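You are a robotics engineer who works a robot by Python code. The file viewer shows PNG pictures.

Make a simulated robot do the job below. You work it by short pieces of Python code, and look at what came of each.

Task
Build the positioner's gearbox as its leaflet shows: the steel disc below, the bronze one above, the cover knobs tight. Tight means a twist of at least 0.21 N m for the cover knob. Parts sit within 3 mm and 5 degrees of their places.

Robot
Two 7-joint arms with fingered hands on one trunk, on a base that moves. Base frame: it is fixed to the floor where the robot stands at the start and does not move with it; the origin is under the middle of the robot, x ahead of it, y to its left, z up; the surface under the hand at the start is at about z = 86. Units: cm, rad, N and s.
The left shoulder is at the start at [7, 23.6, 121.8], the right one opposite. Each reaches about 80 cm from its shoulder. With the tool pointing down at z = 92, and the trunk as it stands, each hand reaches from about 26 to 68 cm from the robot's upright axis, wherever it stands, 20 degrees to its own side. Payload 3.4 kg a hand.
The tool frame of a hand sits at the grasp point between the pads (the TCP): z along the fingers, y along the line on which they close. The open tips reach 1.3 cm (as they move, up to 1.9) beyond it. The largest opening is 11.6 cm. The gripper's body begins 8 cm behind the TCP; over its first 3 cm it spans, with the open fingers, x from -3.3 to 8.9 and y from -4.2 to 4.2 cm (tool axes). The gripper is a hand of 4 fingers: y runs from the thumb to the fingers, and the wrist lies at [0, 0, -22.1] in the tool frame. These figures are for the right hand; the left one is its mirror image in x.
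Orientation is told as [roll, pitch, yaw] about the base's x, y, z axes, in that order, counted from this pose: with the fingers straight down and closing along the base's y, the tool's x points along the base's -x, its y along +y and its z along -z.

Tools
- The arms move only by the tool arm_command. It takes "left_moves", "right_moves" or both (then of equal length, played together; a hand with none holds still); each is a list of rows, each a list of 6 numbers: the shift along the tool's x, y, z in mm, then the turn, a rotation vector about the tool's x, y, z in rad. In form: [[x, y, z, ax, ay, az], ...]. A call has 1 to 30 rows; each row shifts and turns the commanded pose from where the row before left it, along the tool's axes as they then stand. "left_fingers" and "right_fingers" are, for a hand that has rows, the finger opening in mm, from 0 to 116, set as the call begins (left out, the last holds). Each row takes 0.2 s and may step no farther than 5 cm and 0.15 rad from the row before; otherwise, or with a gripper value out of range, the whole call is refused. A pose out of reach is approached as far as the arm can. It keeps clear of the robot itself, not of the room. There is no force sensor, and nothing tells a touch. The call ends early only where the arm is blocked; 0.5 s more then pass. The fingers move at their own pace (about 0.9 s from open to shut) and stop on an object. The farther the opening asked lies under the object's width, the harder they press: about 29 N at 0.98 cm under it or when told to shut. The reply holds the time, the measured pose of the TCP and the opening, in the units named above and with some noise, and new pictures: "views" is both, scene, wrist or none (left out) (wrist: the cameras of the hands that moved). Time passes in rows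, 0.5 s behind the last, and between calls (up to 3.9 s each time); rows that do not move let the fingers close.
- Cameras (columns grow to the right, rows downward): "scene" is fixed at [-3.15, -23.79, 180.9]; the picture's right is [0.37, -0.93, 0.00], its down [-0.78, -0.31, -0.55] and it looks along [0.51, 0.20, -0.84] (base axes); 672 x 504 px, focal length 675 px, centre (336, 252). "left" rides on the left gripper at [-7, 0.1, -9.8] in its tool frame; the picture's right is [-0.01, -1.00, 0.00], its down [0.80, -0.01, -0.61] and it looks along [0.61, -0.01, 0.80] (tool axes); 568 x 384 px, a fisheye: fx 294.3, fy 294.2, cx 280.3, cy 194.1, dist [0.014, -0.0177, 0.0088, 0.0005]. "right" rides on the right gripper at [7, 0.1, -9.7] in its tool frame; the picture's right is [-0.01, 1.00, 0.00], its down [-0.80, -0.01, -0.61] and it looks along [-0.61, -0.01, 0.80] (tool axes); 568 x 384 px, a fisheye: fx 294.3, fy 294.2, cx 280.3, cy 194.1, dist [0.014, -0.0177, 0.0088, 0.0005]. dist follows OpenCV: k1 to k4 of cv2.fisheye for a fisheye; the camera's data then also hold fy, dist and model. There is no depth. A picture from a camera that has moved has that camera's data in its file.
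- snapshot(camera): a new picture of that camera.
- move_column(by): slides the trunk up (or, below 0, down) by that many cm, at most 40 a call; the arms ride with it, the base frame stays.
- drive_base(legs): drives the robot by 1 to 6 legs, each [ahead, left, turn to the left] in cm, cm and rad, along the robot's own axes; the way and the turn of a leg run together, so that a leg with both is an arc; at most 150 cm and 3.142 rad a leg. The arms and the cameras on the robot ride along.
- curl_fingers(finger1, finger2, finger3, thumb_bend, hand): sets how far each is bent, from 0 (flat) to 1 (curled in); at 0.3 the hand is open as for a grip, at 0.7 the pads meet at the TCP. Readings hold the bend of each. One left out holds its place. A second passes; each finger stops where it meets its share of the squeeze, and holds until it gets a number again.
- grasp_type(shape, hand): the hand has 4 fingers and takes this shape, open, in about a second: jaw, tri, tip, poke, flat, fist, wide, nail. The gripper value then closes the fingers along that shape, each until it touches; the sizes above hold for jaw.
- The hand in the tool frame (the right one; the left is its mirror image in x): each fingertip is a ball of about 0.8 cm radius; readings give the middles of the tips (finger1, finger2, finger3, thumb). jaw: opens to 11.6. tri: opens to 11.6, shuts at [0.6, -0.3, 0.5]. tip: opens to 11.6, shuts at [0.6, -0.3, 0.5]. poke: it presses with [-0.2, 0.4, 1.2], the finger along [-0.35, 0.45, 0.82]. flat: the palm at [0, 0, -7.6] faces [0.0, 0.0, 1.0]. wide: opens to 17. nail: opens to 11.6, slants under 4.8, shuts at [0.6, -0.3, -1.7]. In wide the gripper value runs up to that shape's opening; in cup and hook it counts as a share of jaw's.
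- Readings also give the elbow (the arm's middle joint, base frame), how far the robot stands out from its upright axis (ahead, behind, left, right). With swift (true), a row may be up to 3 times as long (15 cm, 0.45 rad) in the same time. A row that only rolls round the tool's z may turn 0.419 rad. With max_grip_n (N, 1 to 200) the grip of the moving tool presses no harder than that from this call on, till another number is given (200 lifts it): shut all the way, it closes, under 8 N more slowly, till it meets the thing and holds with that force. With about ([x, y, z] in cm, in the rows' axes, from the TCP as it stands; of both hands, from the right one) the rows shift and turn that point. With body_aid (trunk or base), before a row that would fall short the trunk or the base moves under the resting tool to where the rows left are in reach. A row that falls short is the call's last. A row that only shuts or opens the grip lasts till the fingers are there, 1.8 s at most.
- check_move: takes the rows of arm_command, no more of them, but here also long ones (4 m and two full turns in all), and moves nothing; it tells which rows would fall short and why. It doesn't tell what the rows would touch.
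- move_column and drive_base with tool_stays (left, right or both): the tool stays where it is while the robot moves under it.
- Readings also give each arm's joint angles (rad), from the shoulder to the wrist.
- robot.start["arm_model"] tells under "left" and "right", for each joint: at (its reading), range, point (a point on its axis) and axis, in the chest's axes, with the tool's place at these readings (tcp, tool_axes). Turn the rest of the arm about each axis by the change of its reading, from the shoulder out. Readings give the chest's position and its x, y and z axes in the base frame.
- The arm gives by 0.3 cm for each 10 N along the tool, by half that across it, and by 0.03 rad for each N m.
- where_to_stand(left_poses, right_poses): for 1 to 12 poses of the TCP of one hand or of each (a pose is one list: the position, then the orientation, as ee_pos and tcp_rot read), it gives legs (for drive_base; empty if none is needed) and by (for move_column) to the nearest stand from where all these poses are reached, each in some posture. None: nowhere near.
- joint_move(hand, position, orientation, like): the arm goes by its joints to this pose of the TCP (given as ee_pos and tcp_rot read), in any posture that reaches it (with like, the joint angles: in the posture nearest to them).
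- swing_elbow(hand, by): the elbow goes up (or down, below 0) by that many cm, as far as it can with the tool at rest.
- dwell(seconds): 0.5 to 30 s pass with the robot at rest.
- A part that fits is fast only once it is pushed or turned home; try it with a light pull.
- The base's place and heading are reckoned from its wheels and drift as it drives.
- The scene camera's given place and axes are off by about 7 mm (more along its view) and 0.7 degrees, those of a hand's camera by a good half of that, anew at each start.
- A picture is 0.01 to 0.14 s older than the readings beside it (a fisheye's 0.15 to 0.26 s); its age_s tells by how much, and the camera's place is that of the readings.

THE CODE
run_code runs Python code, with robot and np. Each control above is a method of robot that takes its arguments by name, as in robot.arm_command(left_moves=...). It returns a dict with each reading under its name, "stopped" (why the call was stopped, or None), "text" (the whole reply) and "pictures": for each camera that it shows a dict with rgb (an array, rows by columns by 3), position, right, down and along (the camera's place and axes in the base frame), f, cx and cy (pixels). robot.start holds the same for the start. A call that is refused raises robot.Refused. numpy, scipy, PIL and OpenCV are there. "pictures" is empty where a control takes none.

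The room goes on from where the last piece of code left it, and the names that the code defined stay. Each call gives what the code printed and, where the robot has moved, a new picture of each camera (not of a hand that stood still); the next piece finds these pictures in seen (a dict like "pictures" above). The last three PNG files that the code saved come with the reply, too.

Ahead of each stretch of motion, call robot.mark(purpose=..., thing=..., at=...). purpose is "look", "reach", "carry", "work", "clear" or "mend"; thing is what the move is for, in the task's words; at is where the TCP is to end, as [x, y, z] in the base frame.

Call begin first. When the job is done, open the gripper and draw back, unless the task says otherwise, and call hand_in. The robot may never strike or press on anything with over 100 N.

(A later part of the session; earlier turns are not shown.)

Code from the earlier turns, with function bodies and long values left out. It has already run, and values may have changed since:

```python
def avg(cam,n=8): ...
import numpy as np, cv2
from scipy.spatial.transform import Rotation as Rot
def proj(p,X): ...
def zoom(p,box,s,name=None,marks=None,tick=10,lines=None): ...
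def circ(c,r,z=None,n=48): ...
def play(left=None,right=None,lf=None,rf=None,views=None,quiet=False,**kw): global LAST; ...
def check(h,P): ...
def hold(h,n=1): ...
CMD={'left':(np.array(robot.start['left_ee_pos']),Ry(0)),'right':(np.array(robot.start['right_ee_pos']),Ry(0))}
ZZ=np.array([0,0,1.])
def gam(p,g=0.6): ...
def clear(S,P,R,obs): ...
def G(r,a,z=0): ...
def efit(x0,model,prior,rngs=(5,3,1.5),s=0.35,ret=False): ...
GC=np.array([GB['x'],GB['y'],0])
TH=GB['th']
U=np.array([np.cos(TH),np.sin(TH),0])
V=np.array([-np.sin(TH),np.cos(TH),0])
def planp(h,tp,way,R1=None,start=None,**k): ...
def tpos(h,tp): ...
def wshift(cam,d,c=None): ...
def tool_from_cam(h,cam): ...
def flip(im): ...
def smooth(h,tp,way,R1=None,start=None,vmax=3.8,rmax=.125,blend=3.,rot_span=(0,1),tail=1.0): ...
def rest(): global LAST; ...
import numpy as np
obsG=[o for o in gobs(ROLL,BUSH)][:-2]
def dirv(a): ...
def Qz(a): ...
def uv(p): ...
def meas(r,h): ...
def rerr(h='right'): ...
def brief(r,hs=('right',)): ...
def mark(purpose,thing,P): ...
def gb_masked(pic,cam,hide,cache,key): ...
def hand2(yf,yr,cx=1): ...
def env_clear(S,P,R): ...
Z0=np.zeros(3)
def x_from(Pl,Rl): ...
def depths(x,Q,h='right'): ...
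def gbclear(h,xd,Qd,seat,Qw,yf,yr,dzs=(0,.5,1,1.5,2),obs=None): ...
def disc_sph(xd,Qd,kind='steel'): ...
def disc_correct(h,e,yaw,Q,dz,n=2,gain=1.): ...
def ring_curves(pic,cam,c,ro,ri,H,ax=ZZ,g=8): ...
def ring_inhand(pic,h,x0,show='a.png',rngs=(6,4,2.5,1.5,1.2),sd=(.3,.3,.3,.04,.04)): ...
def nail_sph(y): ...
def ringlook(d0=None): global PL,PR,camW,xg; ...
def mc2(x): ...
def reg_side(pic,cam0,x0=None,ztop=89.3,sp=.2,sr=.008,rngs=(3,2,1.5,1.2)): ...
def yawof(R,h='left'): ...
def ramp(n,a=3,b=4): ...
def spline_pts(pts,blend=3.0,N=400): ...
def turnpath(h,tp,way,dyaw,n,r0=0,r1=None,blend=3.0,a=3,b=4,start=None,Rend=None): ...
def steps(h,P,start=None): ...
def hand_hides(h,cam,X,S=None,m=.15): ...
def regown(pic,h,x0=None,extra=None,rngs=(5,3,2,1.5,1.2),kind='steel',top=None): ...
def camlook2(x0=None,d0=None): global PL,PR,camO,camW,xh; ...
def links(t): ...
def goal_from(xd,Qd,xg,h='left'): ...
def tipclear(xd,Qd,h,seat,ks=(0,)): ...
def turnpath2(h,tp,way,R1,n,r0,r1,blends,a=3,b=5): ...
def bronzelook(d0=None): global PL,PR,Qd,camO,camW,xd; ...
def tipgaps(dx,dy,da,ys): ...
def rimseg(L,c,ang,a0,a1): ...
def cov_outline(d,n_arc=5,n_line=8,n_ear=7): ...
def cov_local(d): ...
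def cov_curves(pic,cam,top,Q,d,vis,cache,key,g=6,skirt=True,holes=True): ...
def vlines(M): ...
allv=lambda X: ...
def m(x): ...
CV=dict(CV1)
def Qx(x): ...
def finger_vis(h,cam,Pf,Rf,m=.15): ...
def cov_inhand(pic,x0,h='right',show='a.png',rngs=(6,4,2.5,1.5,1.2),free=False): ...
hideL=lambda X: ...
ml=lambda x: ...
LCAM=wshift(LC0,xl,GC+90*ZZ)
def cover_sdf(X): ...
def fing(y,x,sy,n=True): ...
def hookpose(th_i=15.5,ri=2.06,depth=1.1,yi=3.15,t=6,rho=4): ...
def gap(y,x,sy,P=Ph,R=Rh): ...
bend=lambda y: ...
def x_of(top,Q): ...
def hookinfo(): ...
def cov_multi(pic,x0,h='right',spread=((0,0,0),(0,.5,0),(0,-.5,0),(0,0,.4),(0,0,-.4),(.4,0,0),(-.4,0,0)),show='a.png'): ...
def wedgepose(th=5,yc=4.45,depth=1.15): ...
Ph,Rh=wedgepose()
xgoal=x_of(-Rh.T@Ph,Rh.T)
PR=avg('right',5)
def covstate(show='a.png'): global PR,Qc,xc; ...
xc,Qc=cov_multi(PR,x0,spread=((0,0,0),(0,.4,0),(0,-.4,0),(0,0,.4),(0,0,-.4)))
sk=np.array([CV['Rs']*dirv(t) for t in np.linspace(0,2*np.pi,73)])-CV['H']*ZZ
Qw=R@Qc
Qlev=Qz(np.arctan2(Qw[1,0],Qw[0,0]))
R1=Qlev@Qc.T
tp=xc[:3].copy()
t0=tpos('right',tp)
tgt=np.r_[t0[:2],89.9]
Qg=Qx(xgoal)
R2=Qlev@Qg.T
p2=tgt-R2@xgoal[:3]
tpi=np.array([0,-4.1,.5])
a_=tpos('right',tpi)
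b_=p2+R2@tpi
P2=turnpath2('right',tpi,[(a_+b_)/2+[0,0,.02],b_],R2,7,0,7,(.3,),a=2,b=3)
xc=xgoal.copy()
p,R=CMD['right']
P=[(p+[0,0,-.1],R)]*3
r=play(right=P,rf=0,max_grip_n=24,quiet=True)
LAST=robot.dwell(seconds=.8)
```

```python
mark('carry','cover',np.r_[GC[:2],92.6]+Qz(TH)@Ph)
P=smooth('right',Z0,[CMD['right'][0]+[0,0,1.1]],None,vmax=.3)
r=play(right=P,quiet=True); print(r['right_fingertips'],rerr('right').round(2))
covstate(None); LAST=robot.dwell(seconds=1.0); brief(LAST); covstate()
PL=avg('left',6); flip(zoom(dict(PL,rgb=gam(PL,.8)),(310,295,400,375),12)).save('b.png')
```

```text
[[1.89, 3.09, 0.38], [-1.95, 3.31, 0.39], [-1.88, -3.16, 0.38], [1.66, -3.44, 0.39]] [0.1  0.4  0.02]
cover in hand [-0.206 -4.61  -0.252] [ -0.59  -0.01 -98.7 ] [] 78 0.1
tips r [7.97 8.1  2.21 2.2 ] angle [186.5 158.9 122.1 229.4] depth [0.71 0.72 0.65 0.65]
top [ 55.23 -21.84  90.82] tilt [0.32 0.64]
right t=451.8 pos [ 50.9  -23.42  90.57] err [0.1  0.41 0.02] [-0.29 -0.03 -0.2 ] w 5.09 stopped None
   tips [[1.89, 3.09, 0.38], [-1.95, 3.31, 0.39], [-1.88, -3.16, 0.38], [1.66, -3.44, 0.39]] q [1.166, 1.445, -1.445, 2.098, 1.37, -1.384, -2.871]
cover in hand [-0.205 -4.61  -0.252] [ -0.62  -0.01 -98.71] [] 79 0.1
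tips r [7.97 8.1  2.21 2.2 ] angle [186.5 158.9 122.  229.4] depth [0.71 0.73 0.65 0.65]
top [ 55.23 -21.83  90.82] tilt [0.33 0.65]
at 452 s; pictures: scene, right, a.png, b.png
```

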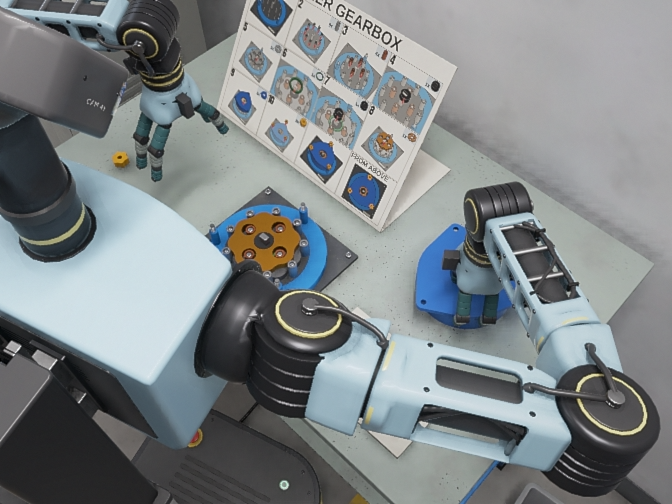

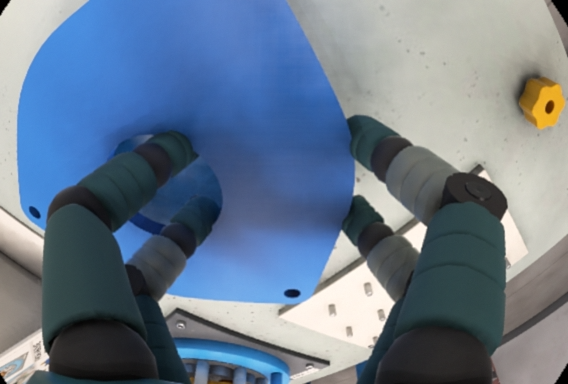

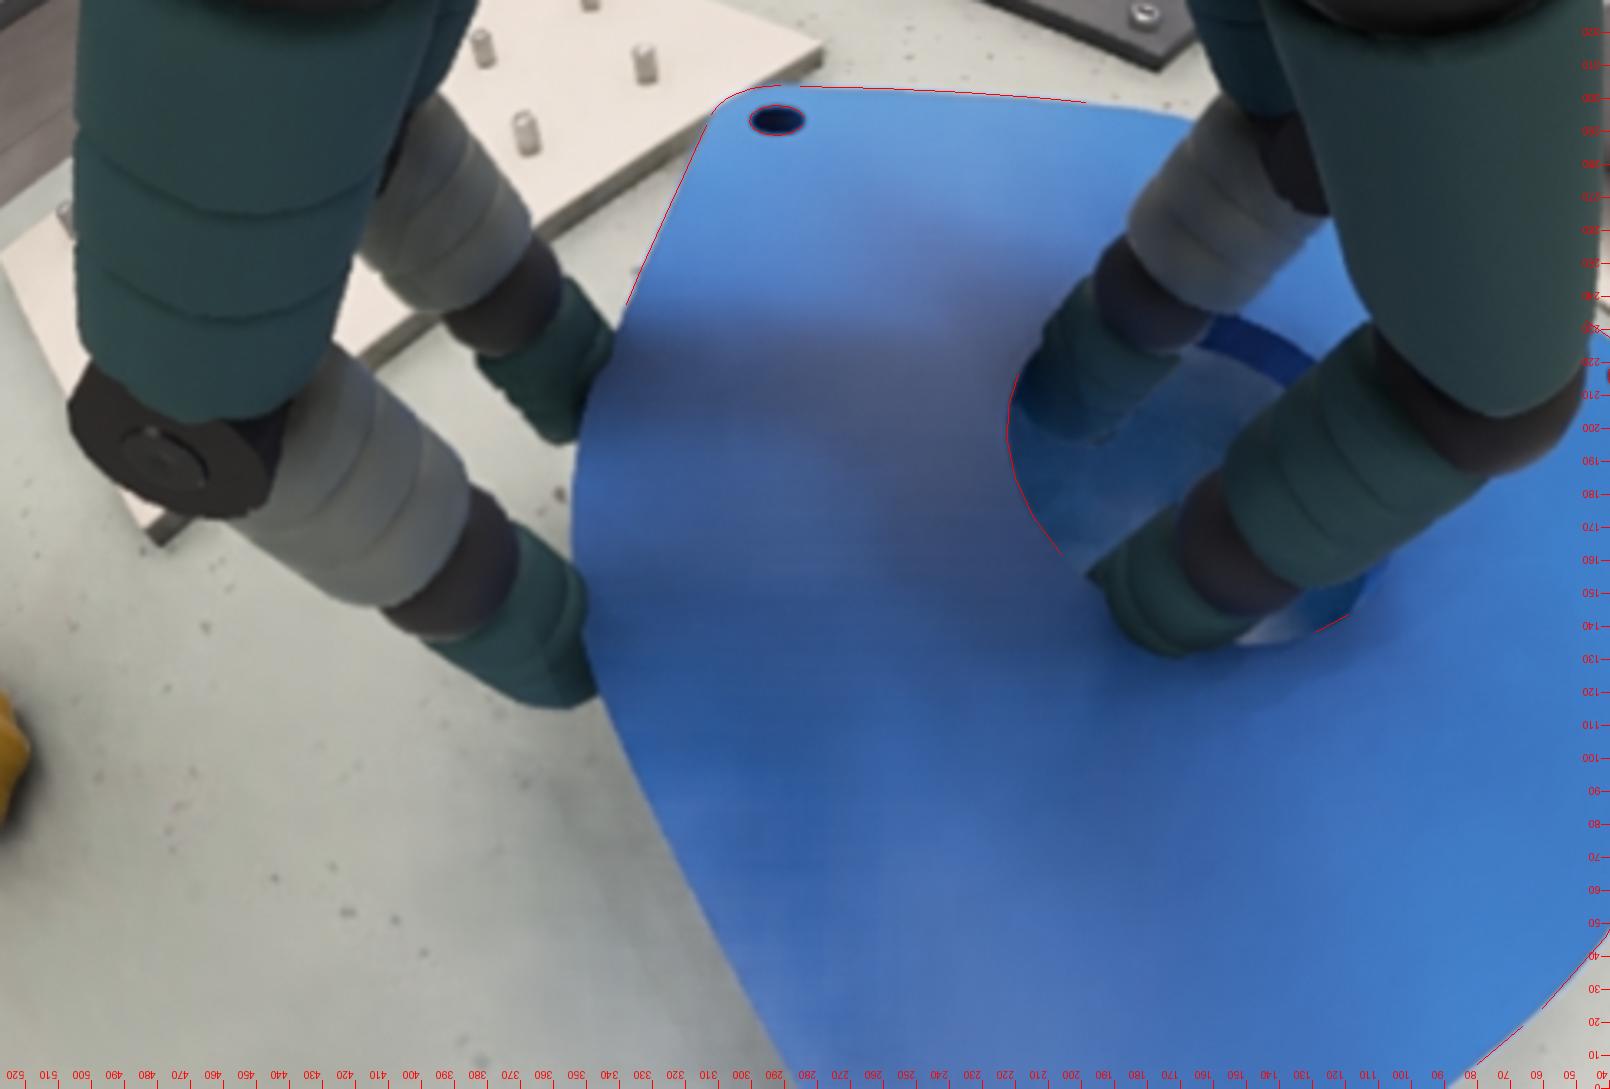

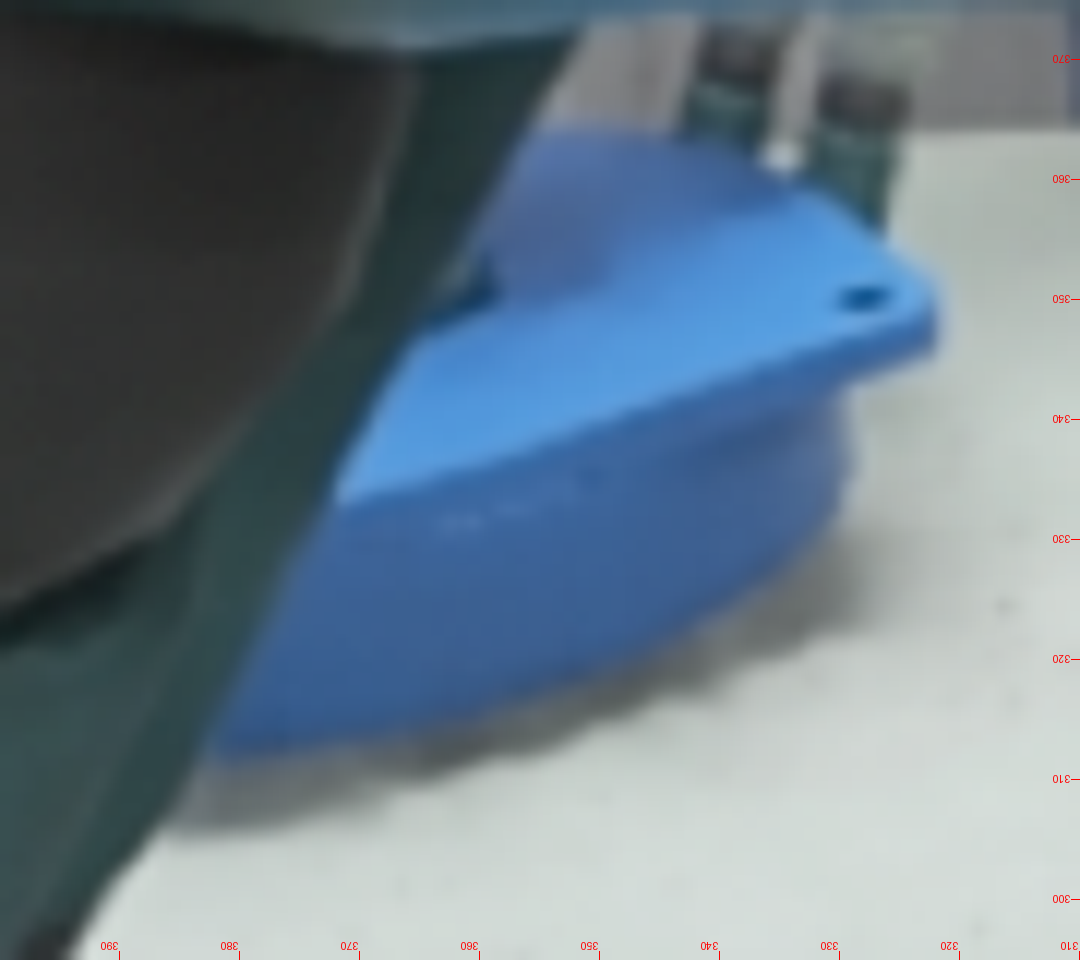

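```python
def covbot(x,Q): return x[:3]-CV['H']*Q[:,2]
tp=covbot(xc,Qc); R1=Qz(TH)@Qc.T; print(yawof(R1),yawof(CMD['right'][1]))
OFFR=np.array([.1,.42,0]); tgt=np.r_[GC[:2],91.95]-OFFR; p0=tpos('right',tp)
way=[np.r_[p0[:2],93.55]-3.5*U+3.2*V, np.r_[tgt[:2],93.55], tgt]
P=turnpath2('right',tp,way,R1,30,3,22,(4.5,1.1),a=4,b=11); print(steps('right',P))
loc=np.vstack([np.vstack(cov_outline(CV))-.4*ZZ,sk+.1*ZZ,np.array([7.0*dirv(t) for t in np.linspace(0,2*np.pi,73)])-(CV['H']-.1)*ZZ]); Sc_=np.c_[xc[:3]+loc@Qc.T,np.r_[np.full(len(loc)-146,.4),np.full(146,.1)]]
Sh=hand2((3.3,3.3),(3.3,3.3),1); obsS=[o for o in obsG if o[3]>92]+[[GC[0],GC[1],.82,92.45]]
pl,Rl=meas(LAST,'left'); SL=hand2((6.65,6.65),(6.65,6.65),-1); WL=pl+SL[:,:3]@Rl.T
for k,(p,R) in enumerate(P):
    b=p+R@tp+OFFR; S_=np.vstack([Sc_,Sh]); W=p+OFFR+S_[:,:3]@R.T
    print(k,np.round(uv(b),2),round(b[2],2),round(yawof(R)),'studs',round(clear(Sc_,p+OFFR,R,obsS),2),'leaflet',round(env_clear(S_,p+OFFR,R)[0],1),'left hand',round((np.linalg.norm(W[:,None]-WL[None],axis=2)-S_[:,3:4]-SL[None,:,3]).min(),1))
print(check('right',P))
```

```text
81.2921266151776 130.50085367263677
(np.float64(1.828950373786503), np.float64(0.05052454549020223))
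0 [59.24  1.31] 87.19 131 studs 19.71 leaflet 8.7 left hand 35.9
1 [58.98  1.55] 87.67 131 studs 19.4 leaflet 8.5 left hand 35.5
2 [58.55  1.94] 88.48 131 studs 18.9 leaflet 8.1 left hand 34.8
3 [57.94  2.5 ] 89.61 130 studs 18.19 leaflet 7.6 left hand 33.9
4 [57.22  3.19] 90.85 128 studs 17.24 leaflet 7.1 left hand 32.8
5 [56.44  4.07] 91.93 125 studs 15.94 leaflet 6.6 left hand 31.6
6 [55.6   5.14] 92.75 122 studs 14.52 leaflet 6.0 left hand 30.3
7 [54.74  6.38] 93.29 119 studs 12.99 leaflet 5.4 left hand 28.9
8 [53.89  7.71] 93.52 116 studs 11.43 leaflet 4.9 left hand 27.4
9 [53.07  9.08] 93.55 113 studs 9.87 leaflet 4.4 left hand 26.0
10 [52.26 10.45] 93.55 110 studs 8.44 leaflet 4.1 left hand 24.5
11 [51.44 11.83] 93.55 107 studs 7.18 leaflet 4.0 left hand 23.0
12 [50.63 13.2 ] 93.55 104 studs 6.18 leaflet 4.2 left hand 21.6
13 [49.81 14.58] 93.55 102 studs 5.44 leaflet 4.6 left hand 20.2
14 [49.   15.95] 93.55 99 studs 4.15 leaflet 5.2 left hand 18.9
15 [48.19 17.33] 93.55 96 studs 2.97 leaflet 5.8 left hand 17.5
16 [47.37 18.7 ] 93.55 93 studs 1.91 leaflet 6.4 left hand 16.2
17 [46.56 20.07] 93.55 90 studs 1.1 leaflet 7.1 left hand 14.9
18 [45.74 21.45] 93.55 87 studs 0.76 leaflet 7.7 left hand 13.6
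19 [44.97 22.76] 93.55 84 studs 0.75 leaflet 8.4 left hand 12.1
20 [44.26 23.95] 93.55 82 studs 0.75 leaflet 9.0 left hand 10.8
21 [43.63 25.01] 93.55 81 studs 0.75 leaflet 9.5 left hand 9.8
22 [43.08 25.95] 93.55 81 studs 0.75 leaflet 10.0 left hand 8.8
23 [42.6  26.76] 93.55 81 studs 0.75 leaflet 10.4 left hand 7.9
24 [42.19 27.44] 93.48 81 studs 0.76 leaflet 10.7 left hand 7.2
25 [41.94 27.87] 93.09 81 studs 0.59 leaflet 10.8 left hand 7.0
26 [41.87 27.98] 92.6 81 studs 0.53 leaflet 10.6 left hand 7.1
27 [41.87 27.99] 92.24 81 studs 0.53 leaflet 10.4 left hand 7.3
28 [41.87 27.99] 92.02 81 studs 0.53 leaflet 10.3 left hand 7.4
29 [41.87 27.99] 91.95 81 studs 0.53 leaflet 10.3 left hand 7.5
every row is in reach
right fingertips at the last pose, as now bent (base frame): [[41.8, 12.2, 95.1], [43.6, 15.6, 95.1], [49.2, 12.3, 95.2], [47.5, 9.1, 95.2]]
at 452 s; pictures: scene
```

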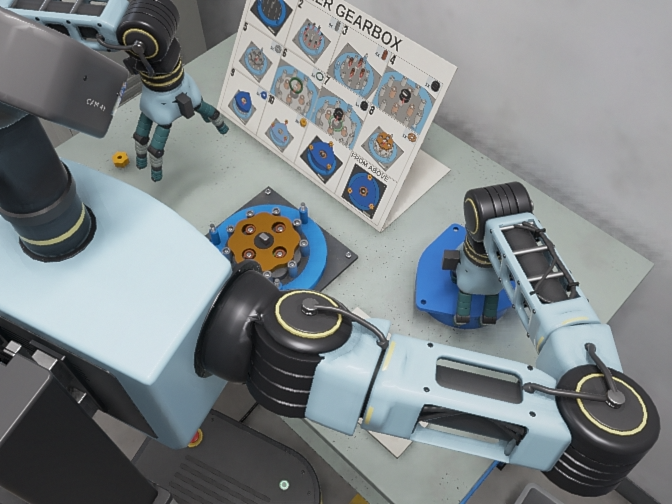

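```python
way=[np.r_[p0[:2],93.7]-3.5*U+3.2*V, np.r_[tgt[:2],93.7], tgt]
P=turnpath2('right',tp,way,R1,30,3,22,(4.5,1.0),a=4,b=11)
r=play(right=P,quiet=True); rest(); brief(LAST,('right','left'))
def cover_hides(cam,top,Q,X,m=.15):
    o=(np.asarray(cam['position'])-top)@Q; Xl=(X-top)@Q; hid=np.zeros(len(X),bool); hull=np.vstack(cov_outline(CV))[:,:2].astype(np.float32)
    for z in np.linspace(0,-CV['H'],8).tolist()+[-CV['t']]:
        t=(z-o[2])/(Xl[:,2]-o[2]); Y=o[:2]+(Xl[:,:2]-o[:2])*t[:,None]
        ins=np.array([cv2.pointPolygonTest(hull,(float(a),float(b)),True)>-m for a,b in Y]) if z>=-CV['t'] else np.hypot(*Y.T)<CV['Rs']+m
        hid|=ins&(t<1)
    return hid
def coverlook(show=True):
    global xc,Qc,PR,PL,camO,CTOPW,CQW
    PR=avg('right',4); PL=avg('left',8); xc,Qc=cov_inhand(PR,xc,show=None,rngs=(6,4,2.5,1.5,1.2))
    P_,R_=meas(LAST,'right'); t0=P_+R_@xc[:3]; Q0=R_@Qc; c0=GC+90*ZZ; cache={}
    hide=lambda X:hideL(X)|cover_hides(LCAM,t0,Q0,X,.35)
    ml=lambda x:gb_masked(PL,wshift(LCAM,x,c0),hide,cache,0)
    xl,il=efit(np.zeros(6),ml,lambda x:np.r_[x[:3]/.15,x[3:]/.002],rngs=(3,2,1.5,1.2)); camO=wshift(LCAM,xl,c0); print('side',xl.round(3),il['n'],round(il['med'],2))
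    v1=finger_vis('right',camO,P_,R_,.3); v2=finger_vis('left',camO,*tool_from_cam('left',camO),.2)
    def vis(X):
        o=np.asarray(camO['position']); ok=v1(X)&v2(X)
        for a in(0,120,240):
            s=G(8.62,a,0)[:2]; d=(X-o)[:,:2]; t=np.clip(((s-o[:2])*d).sum(1)/(d*d).sum(1),0,1); Y=o+(X-o)*t[:,None]; dd_=np.linalg.norm(Y[:,:2]-s,axis=1)
            ok&=~((t<1)&(((dd_<.95)&(Y[:,2]<91.9))|((dd_<.6)&(Y[:,2]<93.2))))
        return ok
    cache2={}; pose=lambda y:(t0+y[:3],Rot.from_rotvec(y[3:6]).as_matrix()@Q0)
    mc=lambda y:cov_curves(PL,camO,*pose(y),CV,vis,cache2,0,g=5)
    y,ic=efit(np.zeros(6),mc,lambda y:y/np.array([.15,.15,.12,.005,.005,.008]),rngs=(4,3,2,1.5,1.2)); top,Q=pose(y); CTOPW,CQW=top,Q
    bot=top-CV['H']*Q[:,2]; e=bot-GC; yaw=np.degrees(np.arctan2(Q[:,0]@V,Q[:,0]@U)); print('cover vs readings',y.round(3),ic['n'],round(ic['med'],2))
    print('skirt bottom: U %.3f V %.3f z %.2f  yaw %.2f tilt'%(e@U,e@V,bot[2],yaw),np.degrees([Q[:,2]@U,Q[:,2]@V]).round(2))
    for a in(0,120,240):
        hq=top+Q@(8.62*dirv(np.radians(a))-CV['t']*ZZ)-G(8.62,a,92.74); print('  ear',a,'U %.3f V %.3f over the stud %.2f'%(hq@U,hq@V,hq[2]))
    if show:
        flip(zoom(dict(PL,rgb=gam(PL,.8)),(160,140,395,345),6.5,lines=vlines(ml(xl))+vlines(mc(y))+[proj(camO,circ(G(8.62,a,92.74),.35)) for a in(0,120)])).save('a.png')
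    e[2]=0; return e,yaw,Q
e,yaw,Q=coverlook(); hookinfo()
```

```text
right t=458.9 pos [45.15 11.75 95.31] err [-0.15  0.32 -0.12] [0.14 0.1  0.19] w 5.09 stopped None
   tips [[1.89, 3.09, 0.38], [-1.95, 3.31, 0.39], [-1.88, -3.16, 0.38], [1.66, -3.44, 0.39]] q [1.304, 0.346, -1.517, 2.155, 1.347, -1.698, -0.899]
left t=458.9 pos [ 56.    25.54 100.79] err [-0.01  0.25 -0.21] [ 0.01 -0.13  0.19] w 11.67 stopped None
   tips [[-1.89, 6.64, 0.48], [1.81, 6.61, 0.37], [1.91, -6.71, 0.42], [-1.86, -6.63, 0.4]] q [1.55, 0.881, -1.524, 2.149, -1.55, 1.587, 0.965]
cover in hand [-0.193 -4.641 -0.188] [ -1.09   0.06 -98.45] [] 79 0.1
side [ 0.033 -0.011 -0.008 -0.     0.     0.001] 118 0.19
cover vs readings [ 0.125  0.114  0.177 -0.001 -0.001  0.   ] 136 0.1
skirt bottom: U -0.123 V -0.029 z 91.94  yaw -0.05 tilt [ 0.56 -0.08]
  ear 0 U -0.094 V -0.041 over the stud 2.11
  ear 120 U -0.086 V -0.029 over the stud 2.24
  ear 240 U -0.100 V -0.029 over the stud 2.22
tips r [8.   8.13 2.24 2.2 ] angle [186.6 159.1 122.6 228.8] depth [0.72 0.73 0.59 0.6 ]
at 459 s; pictures: scene, right, a.png
```

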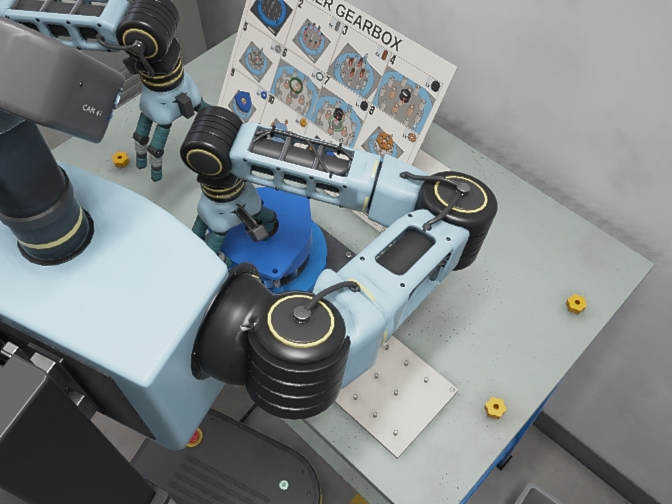

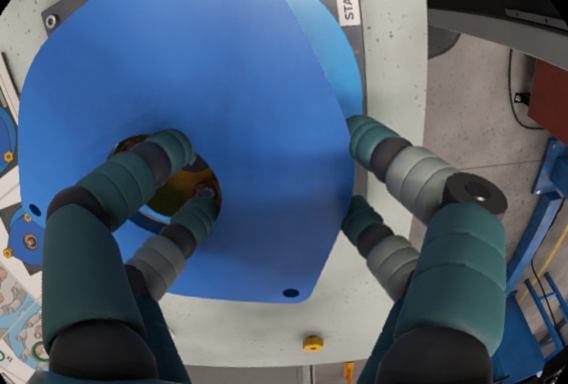

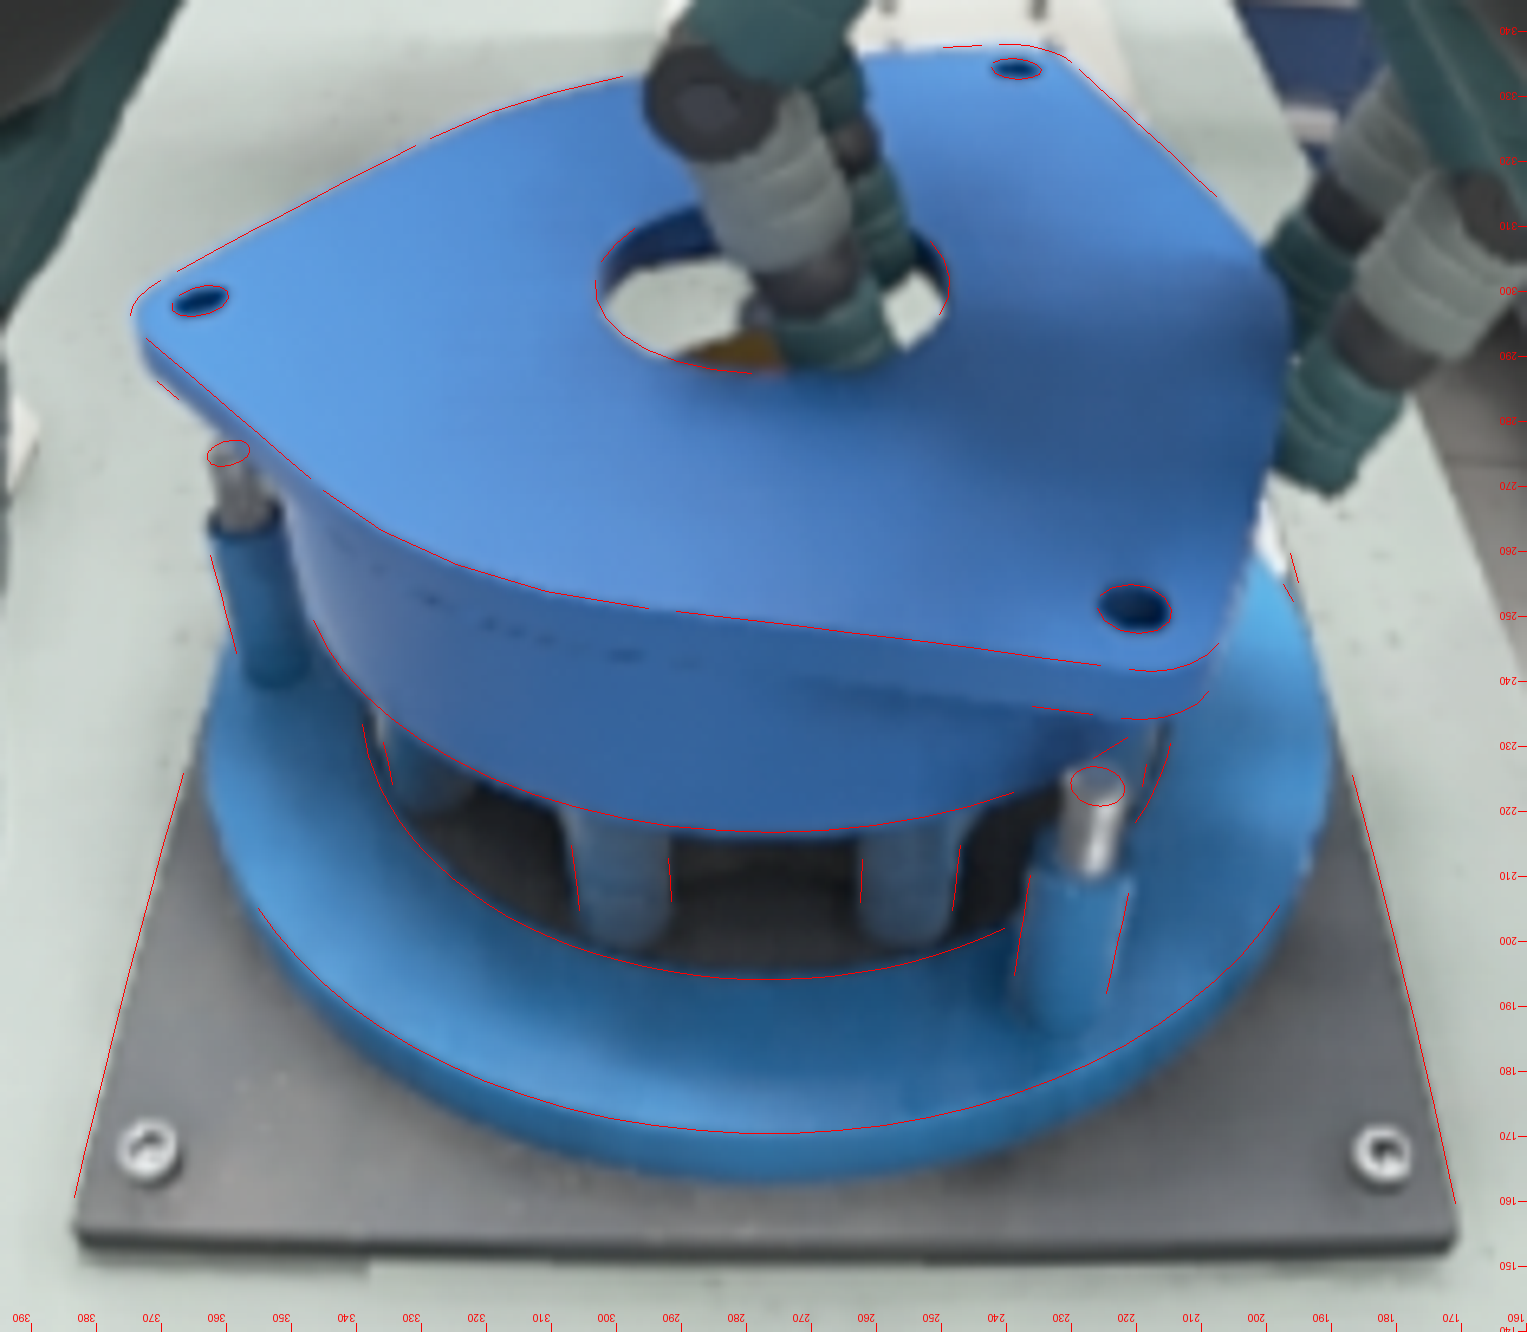

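```python
tp=covbot(xc,Qc); t0=tpos('right',tp); w=.6*np.cross(Q[:,2],ZZ)+np.array([0,0,-np.radians(yaw)]); R1=Rot.from_rotvec(w).as_matrix()@CMD['right'][1]
t1=t0-.85*e+np.array([0,0,-.25]); t2=t1+[0,0,-1.55]
P=turnpath2('right',tp,[t1,t2],R1,8,0,3,(.08,),a=3,b=3)
r=play(right=P,quiet=True); rest(); brief(LAST)
e,yaw,Q=coverlook(); hookinfo()
```

```text
right t=461.6 pos [45.5  11.82 93.69] err [0.12 0.41 0.09] [-0.11 -0.29  0.31] w 5.09 stopped None
   tips [[1.89, 3.09, 0.38], [-1.88, 3.29, 0.41], [-1.88, -3.16, 0.38], [1.68, -3.41, 0.37]] q [1.281, 0.344, -1.557, 2.143, 1.295, -1.677, -0.904]
cover in hand [-0.2  -4.65 -0.17] [ -1.21  -0.07 -98.53] [] 80 0.1
side [ 0.038 -0.002  0.     0.     0.001  0.   ] 92 0.14
cover vs readings [-0.116 -0.002  0.01  -0.002  0.002 -0.002] 136 0.1
skirt bottom: U 0.037 V -0.010 z 90.20  yaw 0.04 tilt [0.03 0.03]
  ear 0 U 0.038 V -0.002 over the stud 0.45
  ear 120 U 0.033 V -0.012 over the stud 0.45
  ear 240 U 0.044 V -0.012 over the stud 0.46
tips r [8.   8.1  2.24 2.25] angle [186.6 159.5 122.8 228.3] depth [0.71 0.75 0.58 0.56]
at 462 s; pictures: scene, right, a.png
```

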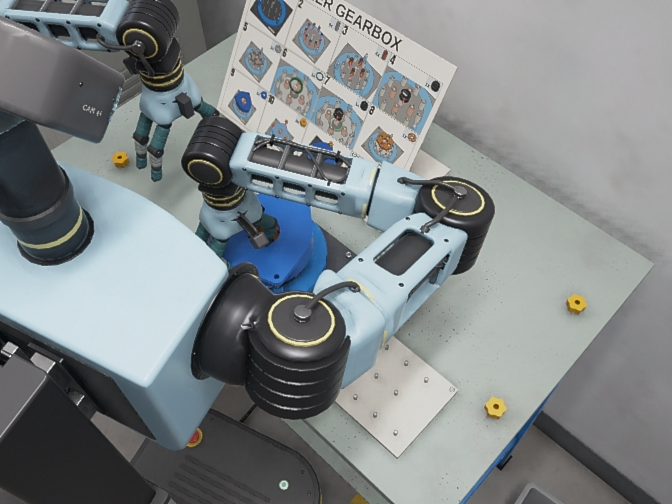

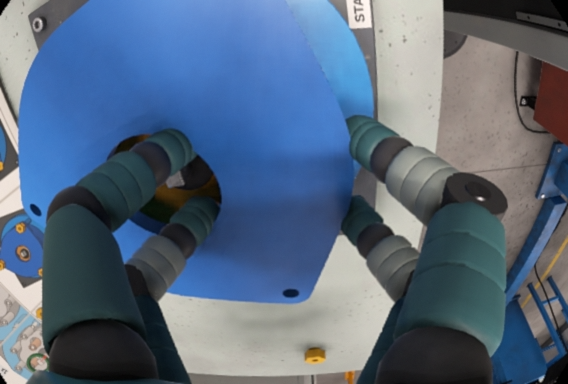

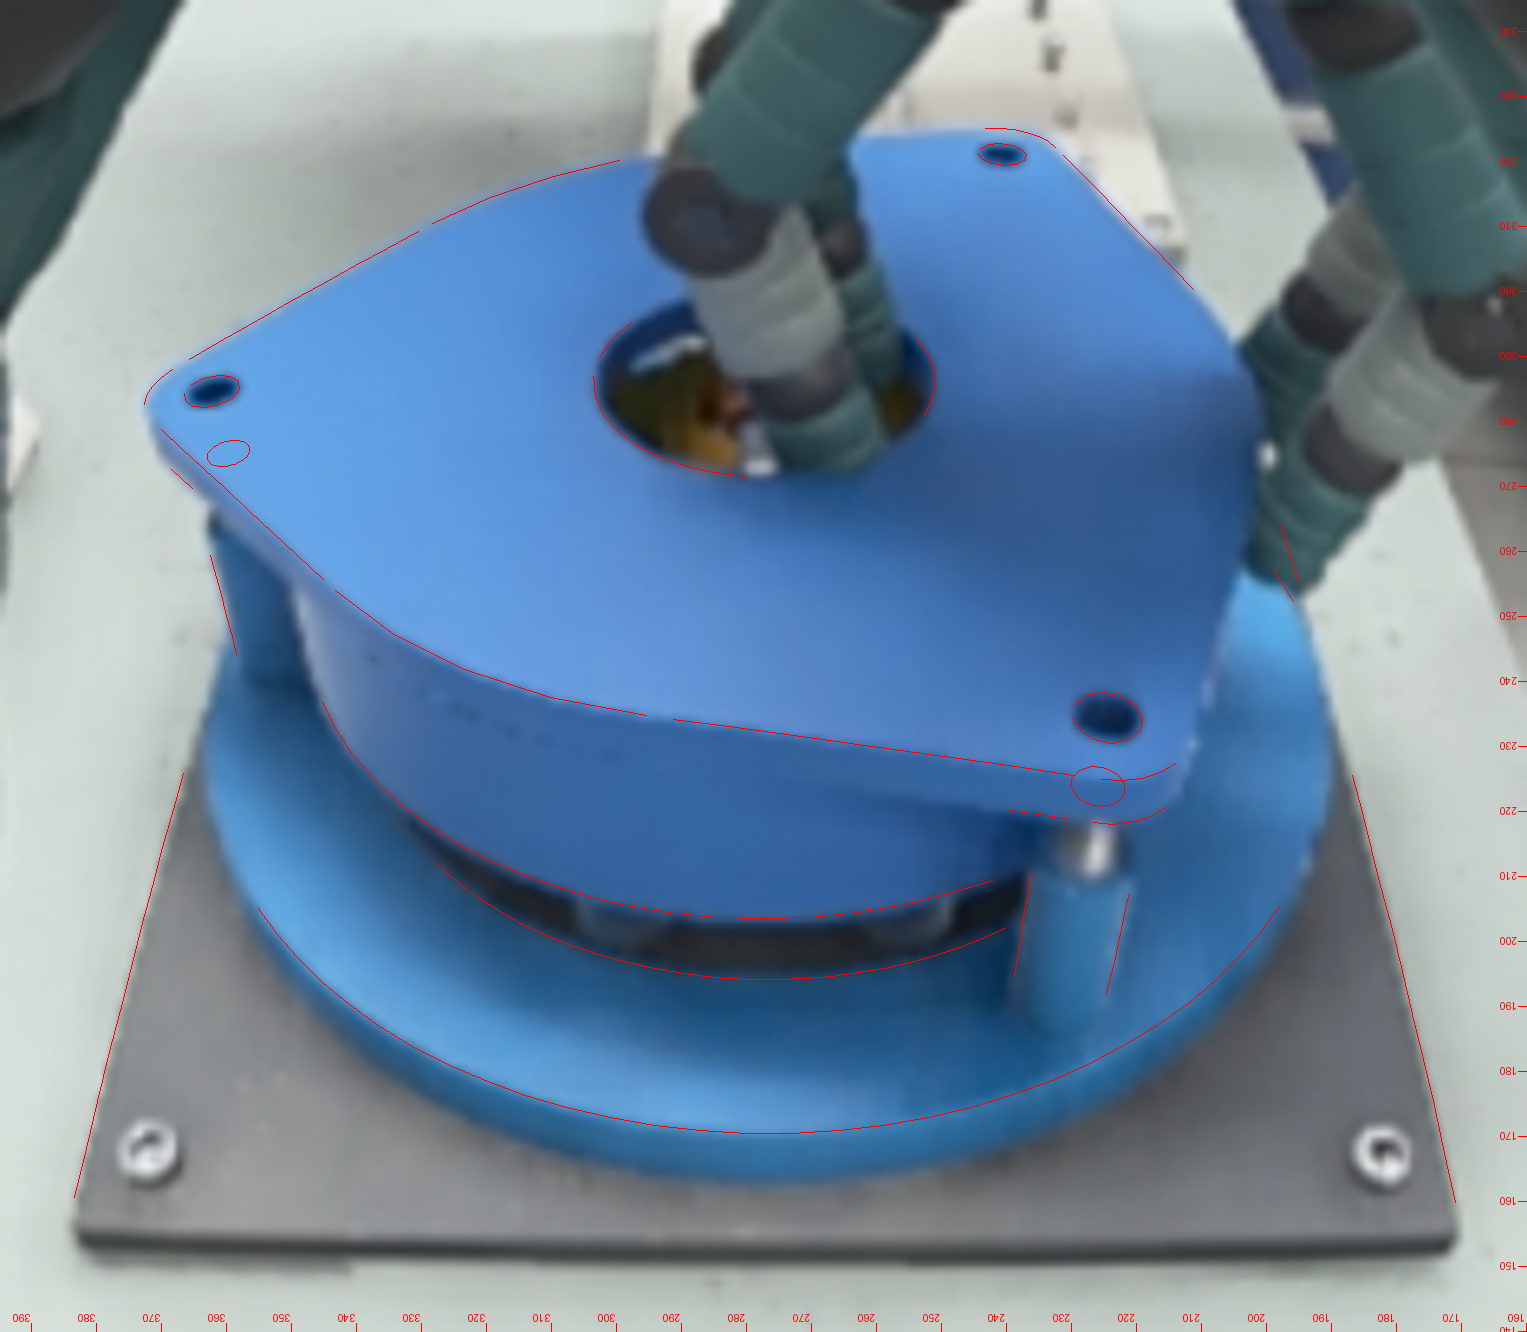

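```python
tp=covbot(xc,Qc); P=planp('right',tp,[tpos('right',tp)-.7*e+np.array([0,0,-1.05])],None,n=5)
r=play(right=P+[P[-1]],quiet=True); rest(); brief(LAST)
e,yaw,Q=coverlook(); hookinfo()
```

```text
right t=463.9 pos [45.54 11.89 92.62] err [0.17 0.46 0.07] [-0.05 -0.19  0.31] w 5.09 stopped None
   tips [[1.89, 3.09, 0.38], [-1.88, 3.29, 0.41], [-1.88, -3.16, 0.38], [1.68, -3.41, 0.37]] q [1.265, 0.344, -1.58, 2.133, 1.267, -1.66, -0.909]
cover in hand [-0.199 -4.648 -0.17 ] [ -1.25  -0.03 -98.52] [] 73 0.1
side [ 0.047 -0.019  0.009  0.     0.002  0.001] 60 0.12
cover vs readings [-0.136  0.006  0.027 -0.001  0.001 -0.001] 122 0.11
skirt bottom: U 0.009 V 0.066 z 89.13  yaw 0.12 tilt [0.12 0.  ]
  ear 0 U 0.015 V 0.085 over the stud -0.63
  ear 120 U -0.001 V 0.057 over the stud -0.60
  ear 240 U 0.032 V 0.057 over the stud -0.60
tips r [8.   8.1  2.24 2.24] angle [186.6 159.5 122.8 228.3] depth [0.72 0.75 0.58 0.57]
at 464 s; pictures: scene, right, a.png
```

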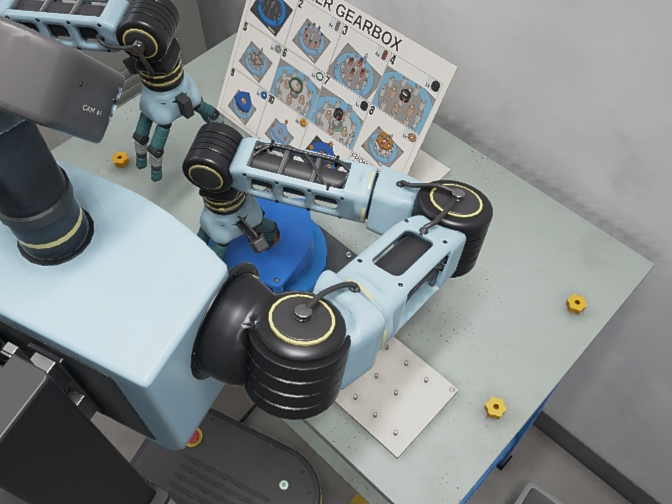

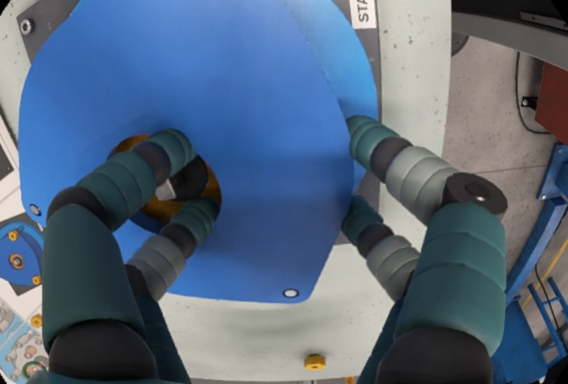

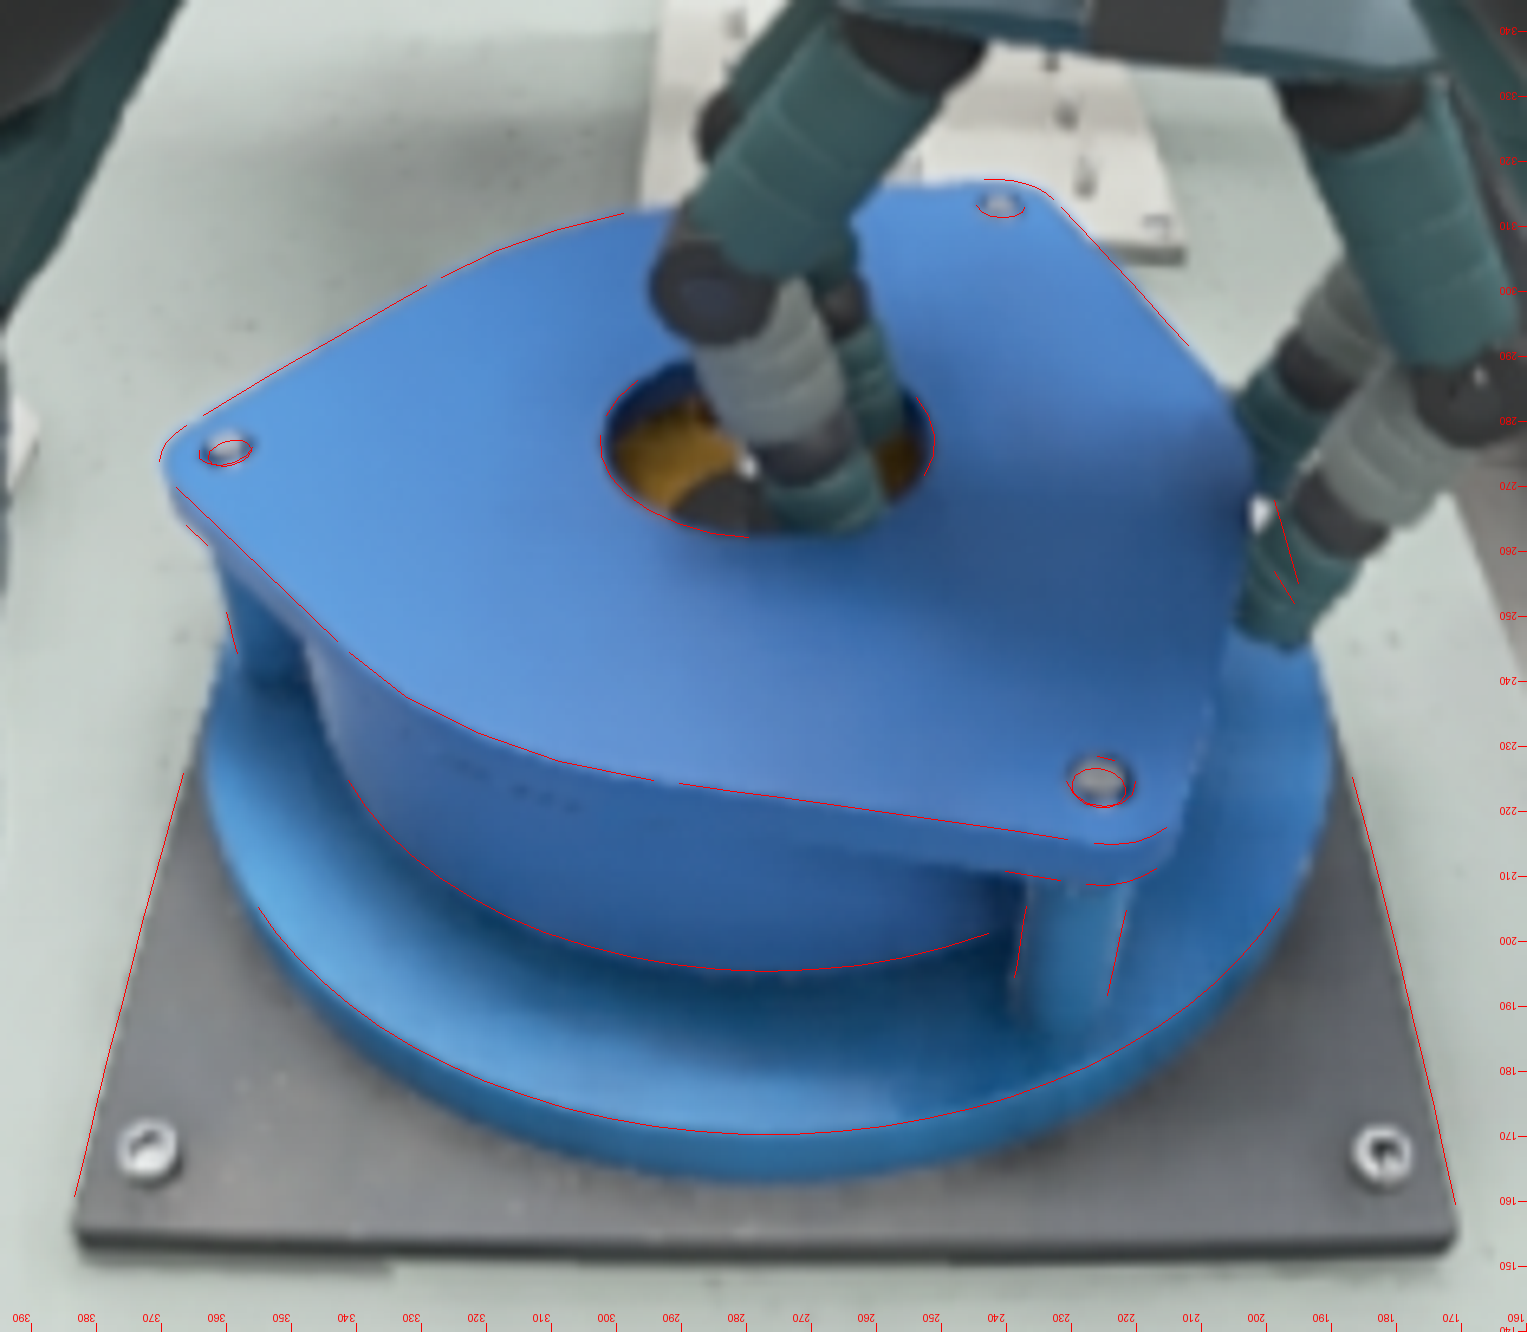

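```python
P=planp('right',tp,[tpos('right',tp)-.5*e+np.array([0,0,-.47])],None,n=3)
r=play(right=P+[P[-1]],quiet=True); print(r['right_fingertips'],rerr('right').round(2))
mark('clear','cover',CMD['right'][0])
r=play(right=hold('right',2),rf=77,quiet=True); rest(); brief(LAST)
xc[2]+=.3; e,yaw,Q=coverlook(); hookinfo()
```

```text
[[1.89, 3.09, 0.38], [-1.88, 3.29, 0.41], [-1.88, -3.16, 0.38], [1.68, -3.41, 0.37]] [0.02 0.56 0.31]
right t=467.6 pos [45.37 11.87 92.11] err [0.03 0.46 0.03] [-0.11 -0.29  0.54] w 7.99 stopped None
   tips [[1.93, 4.73, 0.53], [-1.88, 4.67, 0.45], [-1.87, -5.07, 0.52], [1.84, -5.01, 0.4]] q [1.26, 0.349, -1.587, 2.131, 1.258, -1.653, -0.918]
cover in hand [-0.085 -4.721  0.234] [ -1.23  -0.2  -98.16] [] 70 0.1
side [ 0.029  0.008  0.021  0.     0.002 -0.001] 68 0.11
cover vs readings [-0.06   0.029  0.228 -0.003  0.001 -0.001] 101 0.13
skirt bottom: U 0.011 V -0.072 z 88.43  yaw -0.02 tilt [-0.05 -0.05]
  ear 0 U 0.008 V -0.077 over the stud -1.30
  ear 120 U 0.010 V -0.074 over the stud -1.31
  ear 240 U 0.006 V -0.073 over the stud -1.32
tips r [9.66 9.55 1.82 1.95] angle [183.9 161.   70.6 270.5] depth [0.49 0.42 0.28 0.15]
at 468 s; pictures: scene, right, a.png
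```

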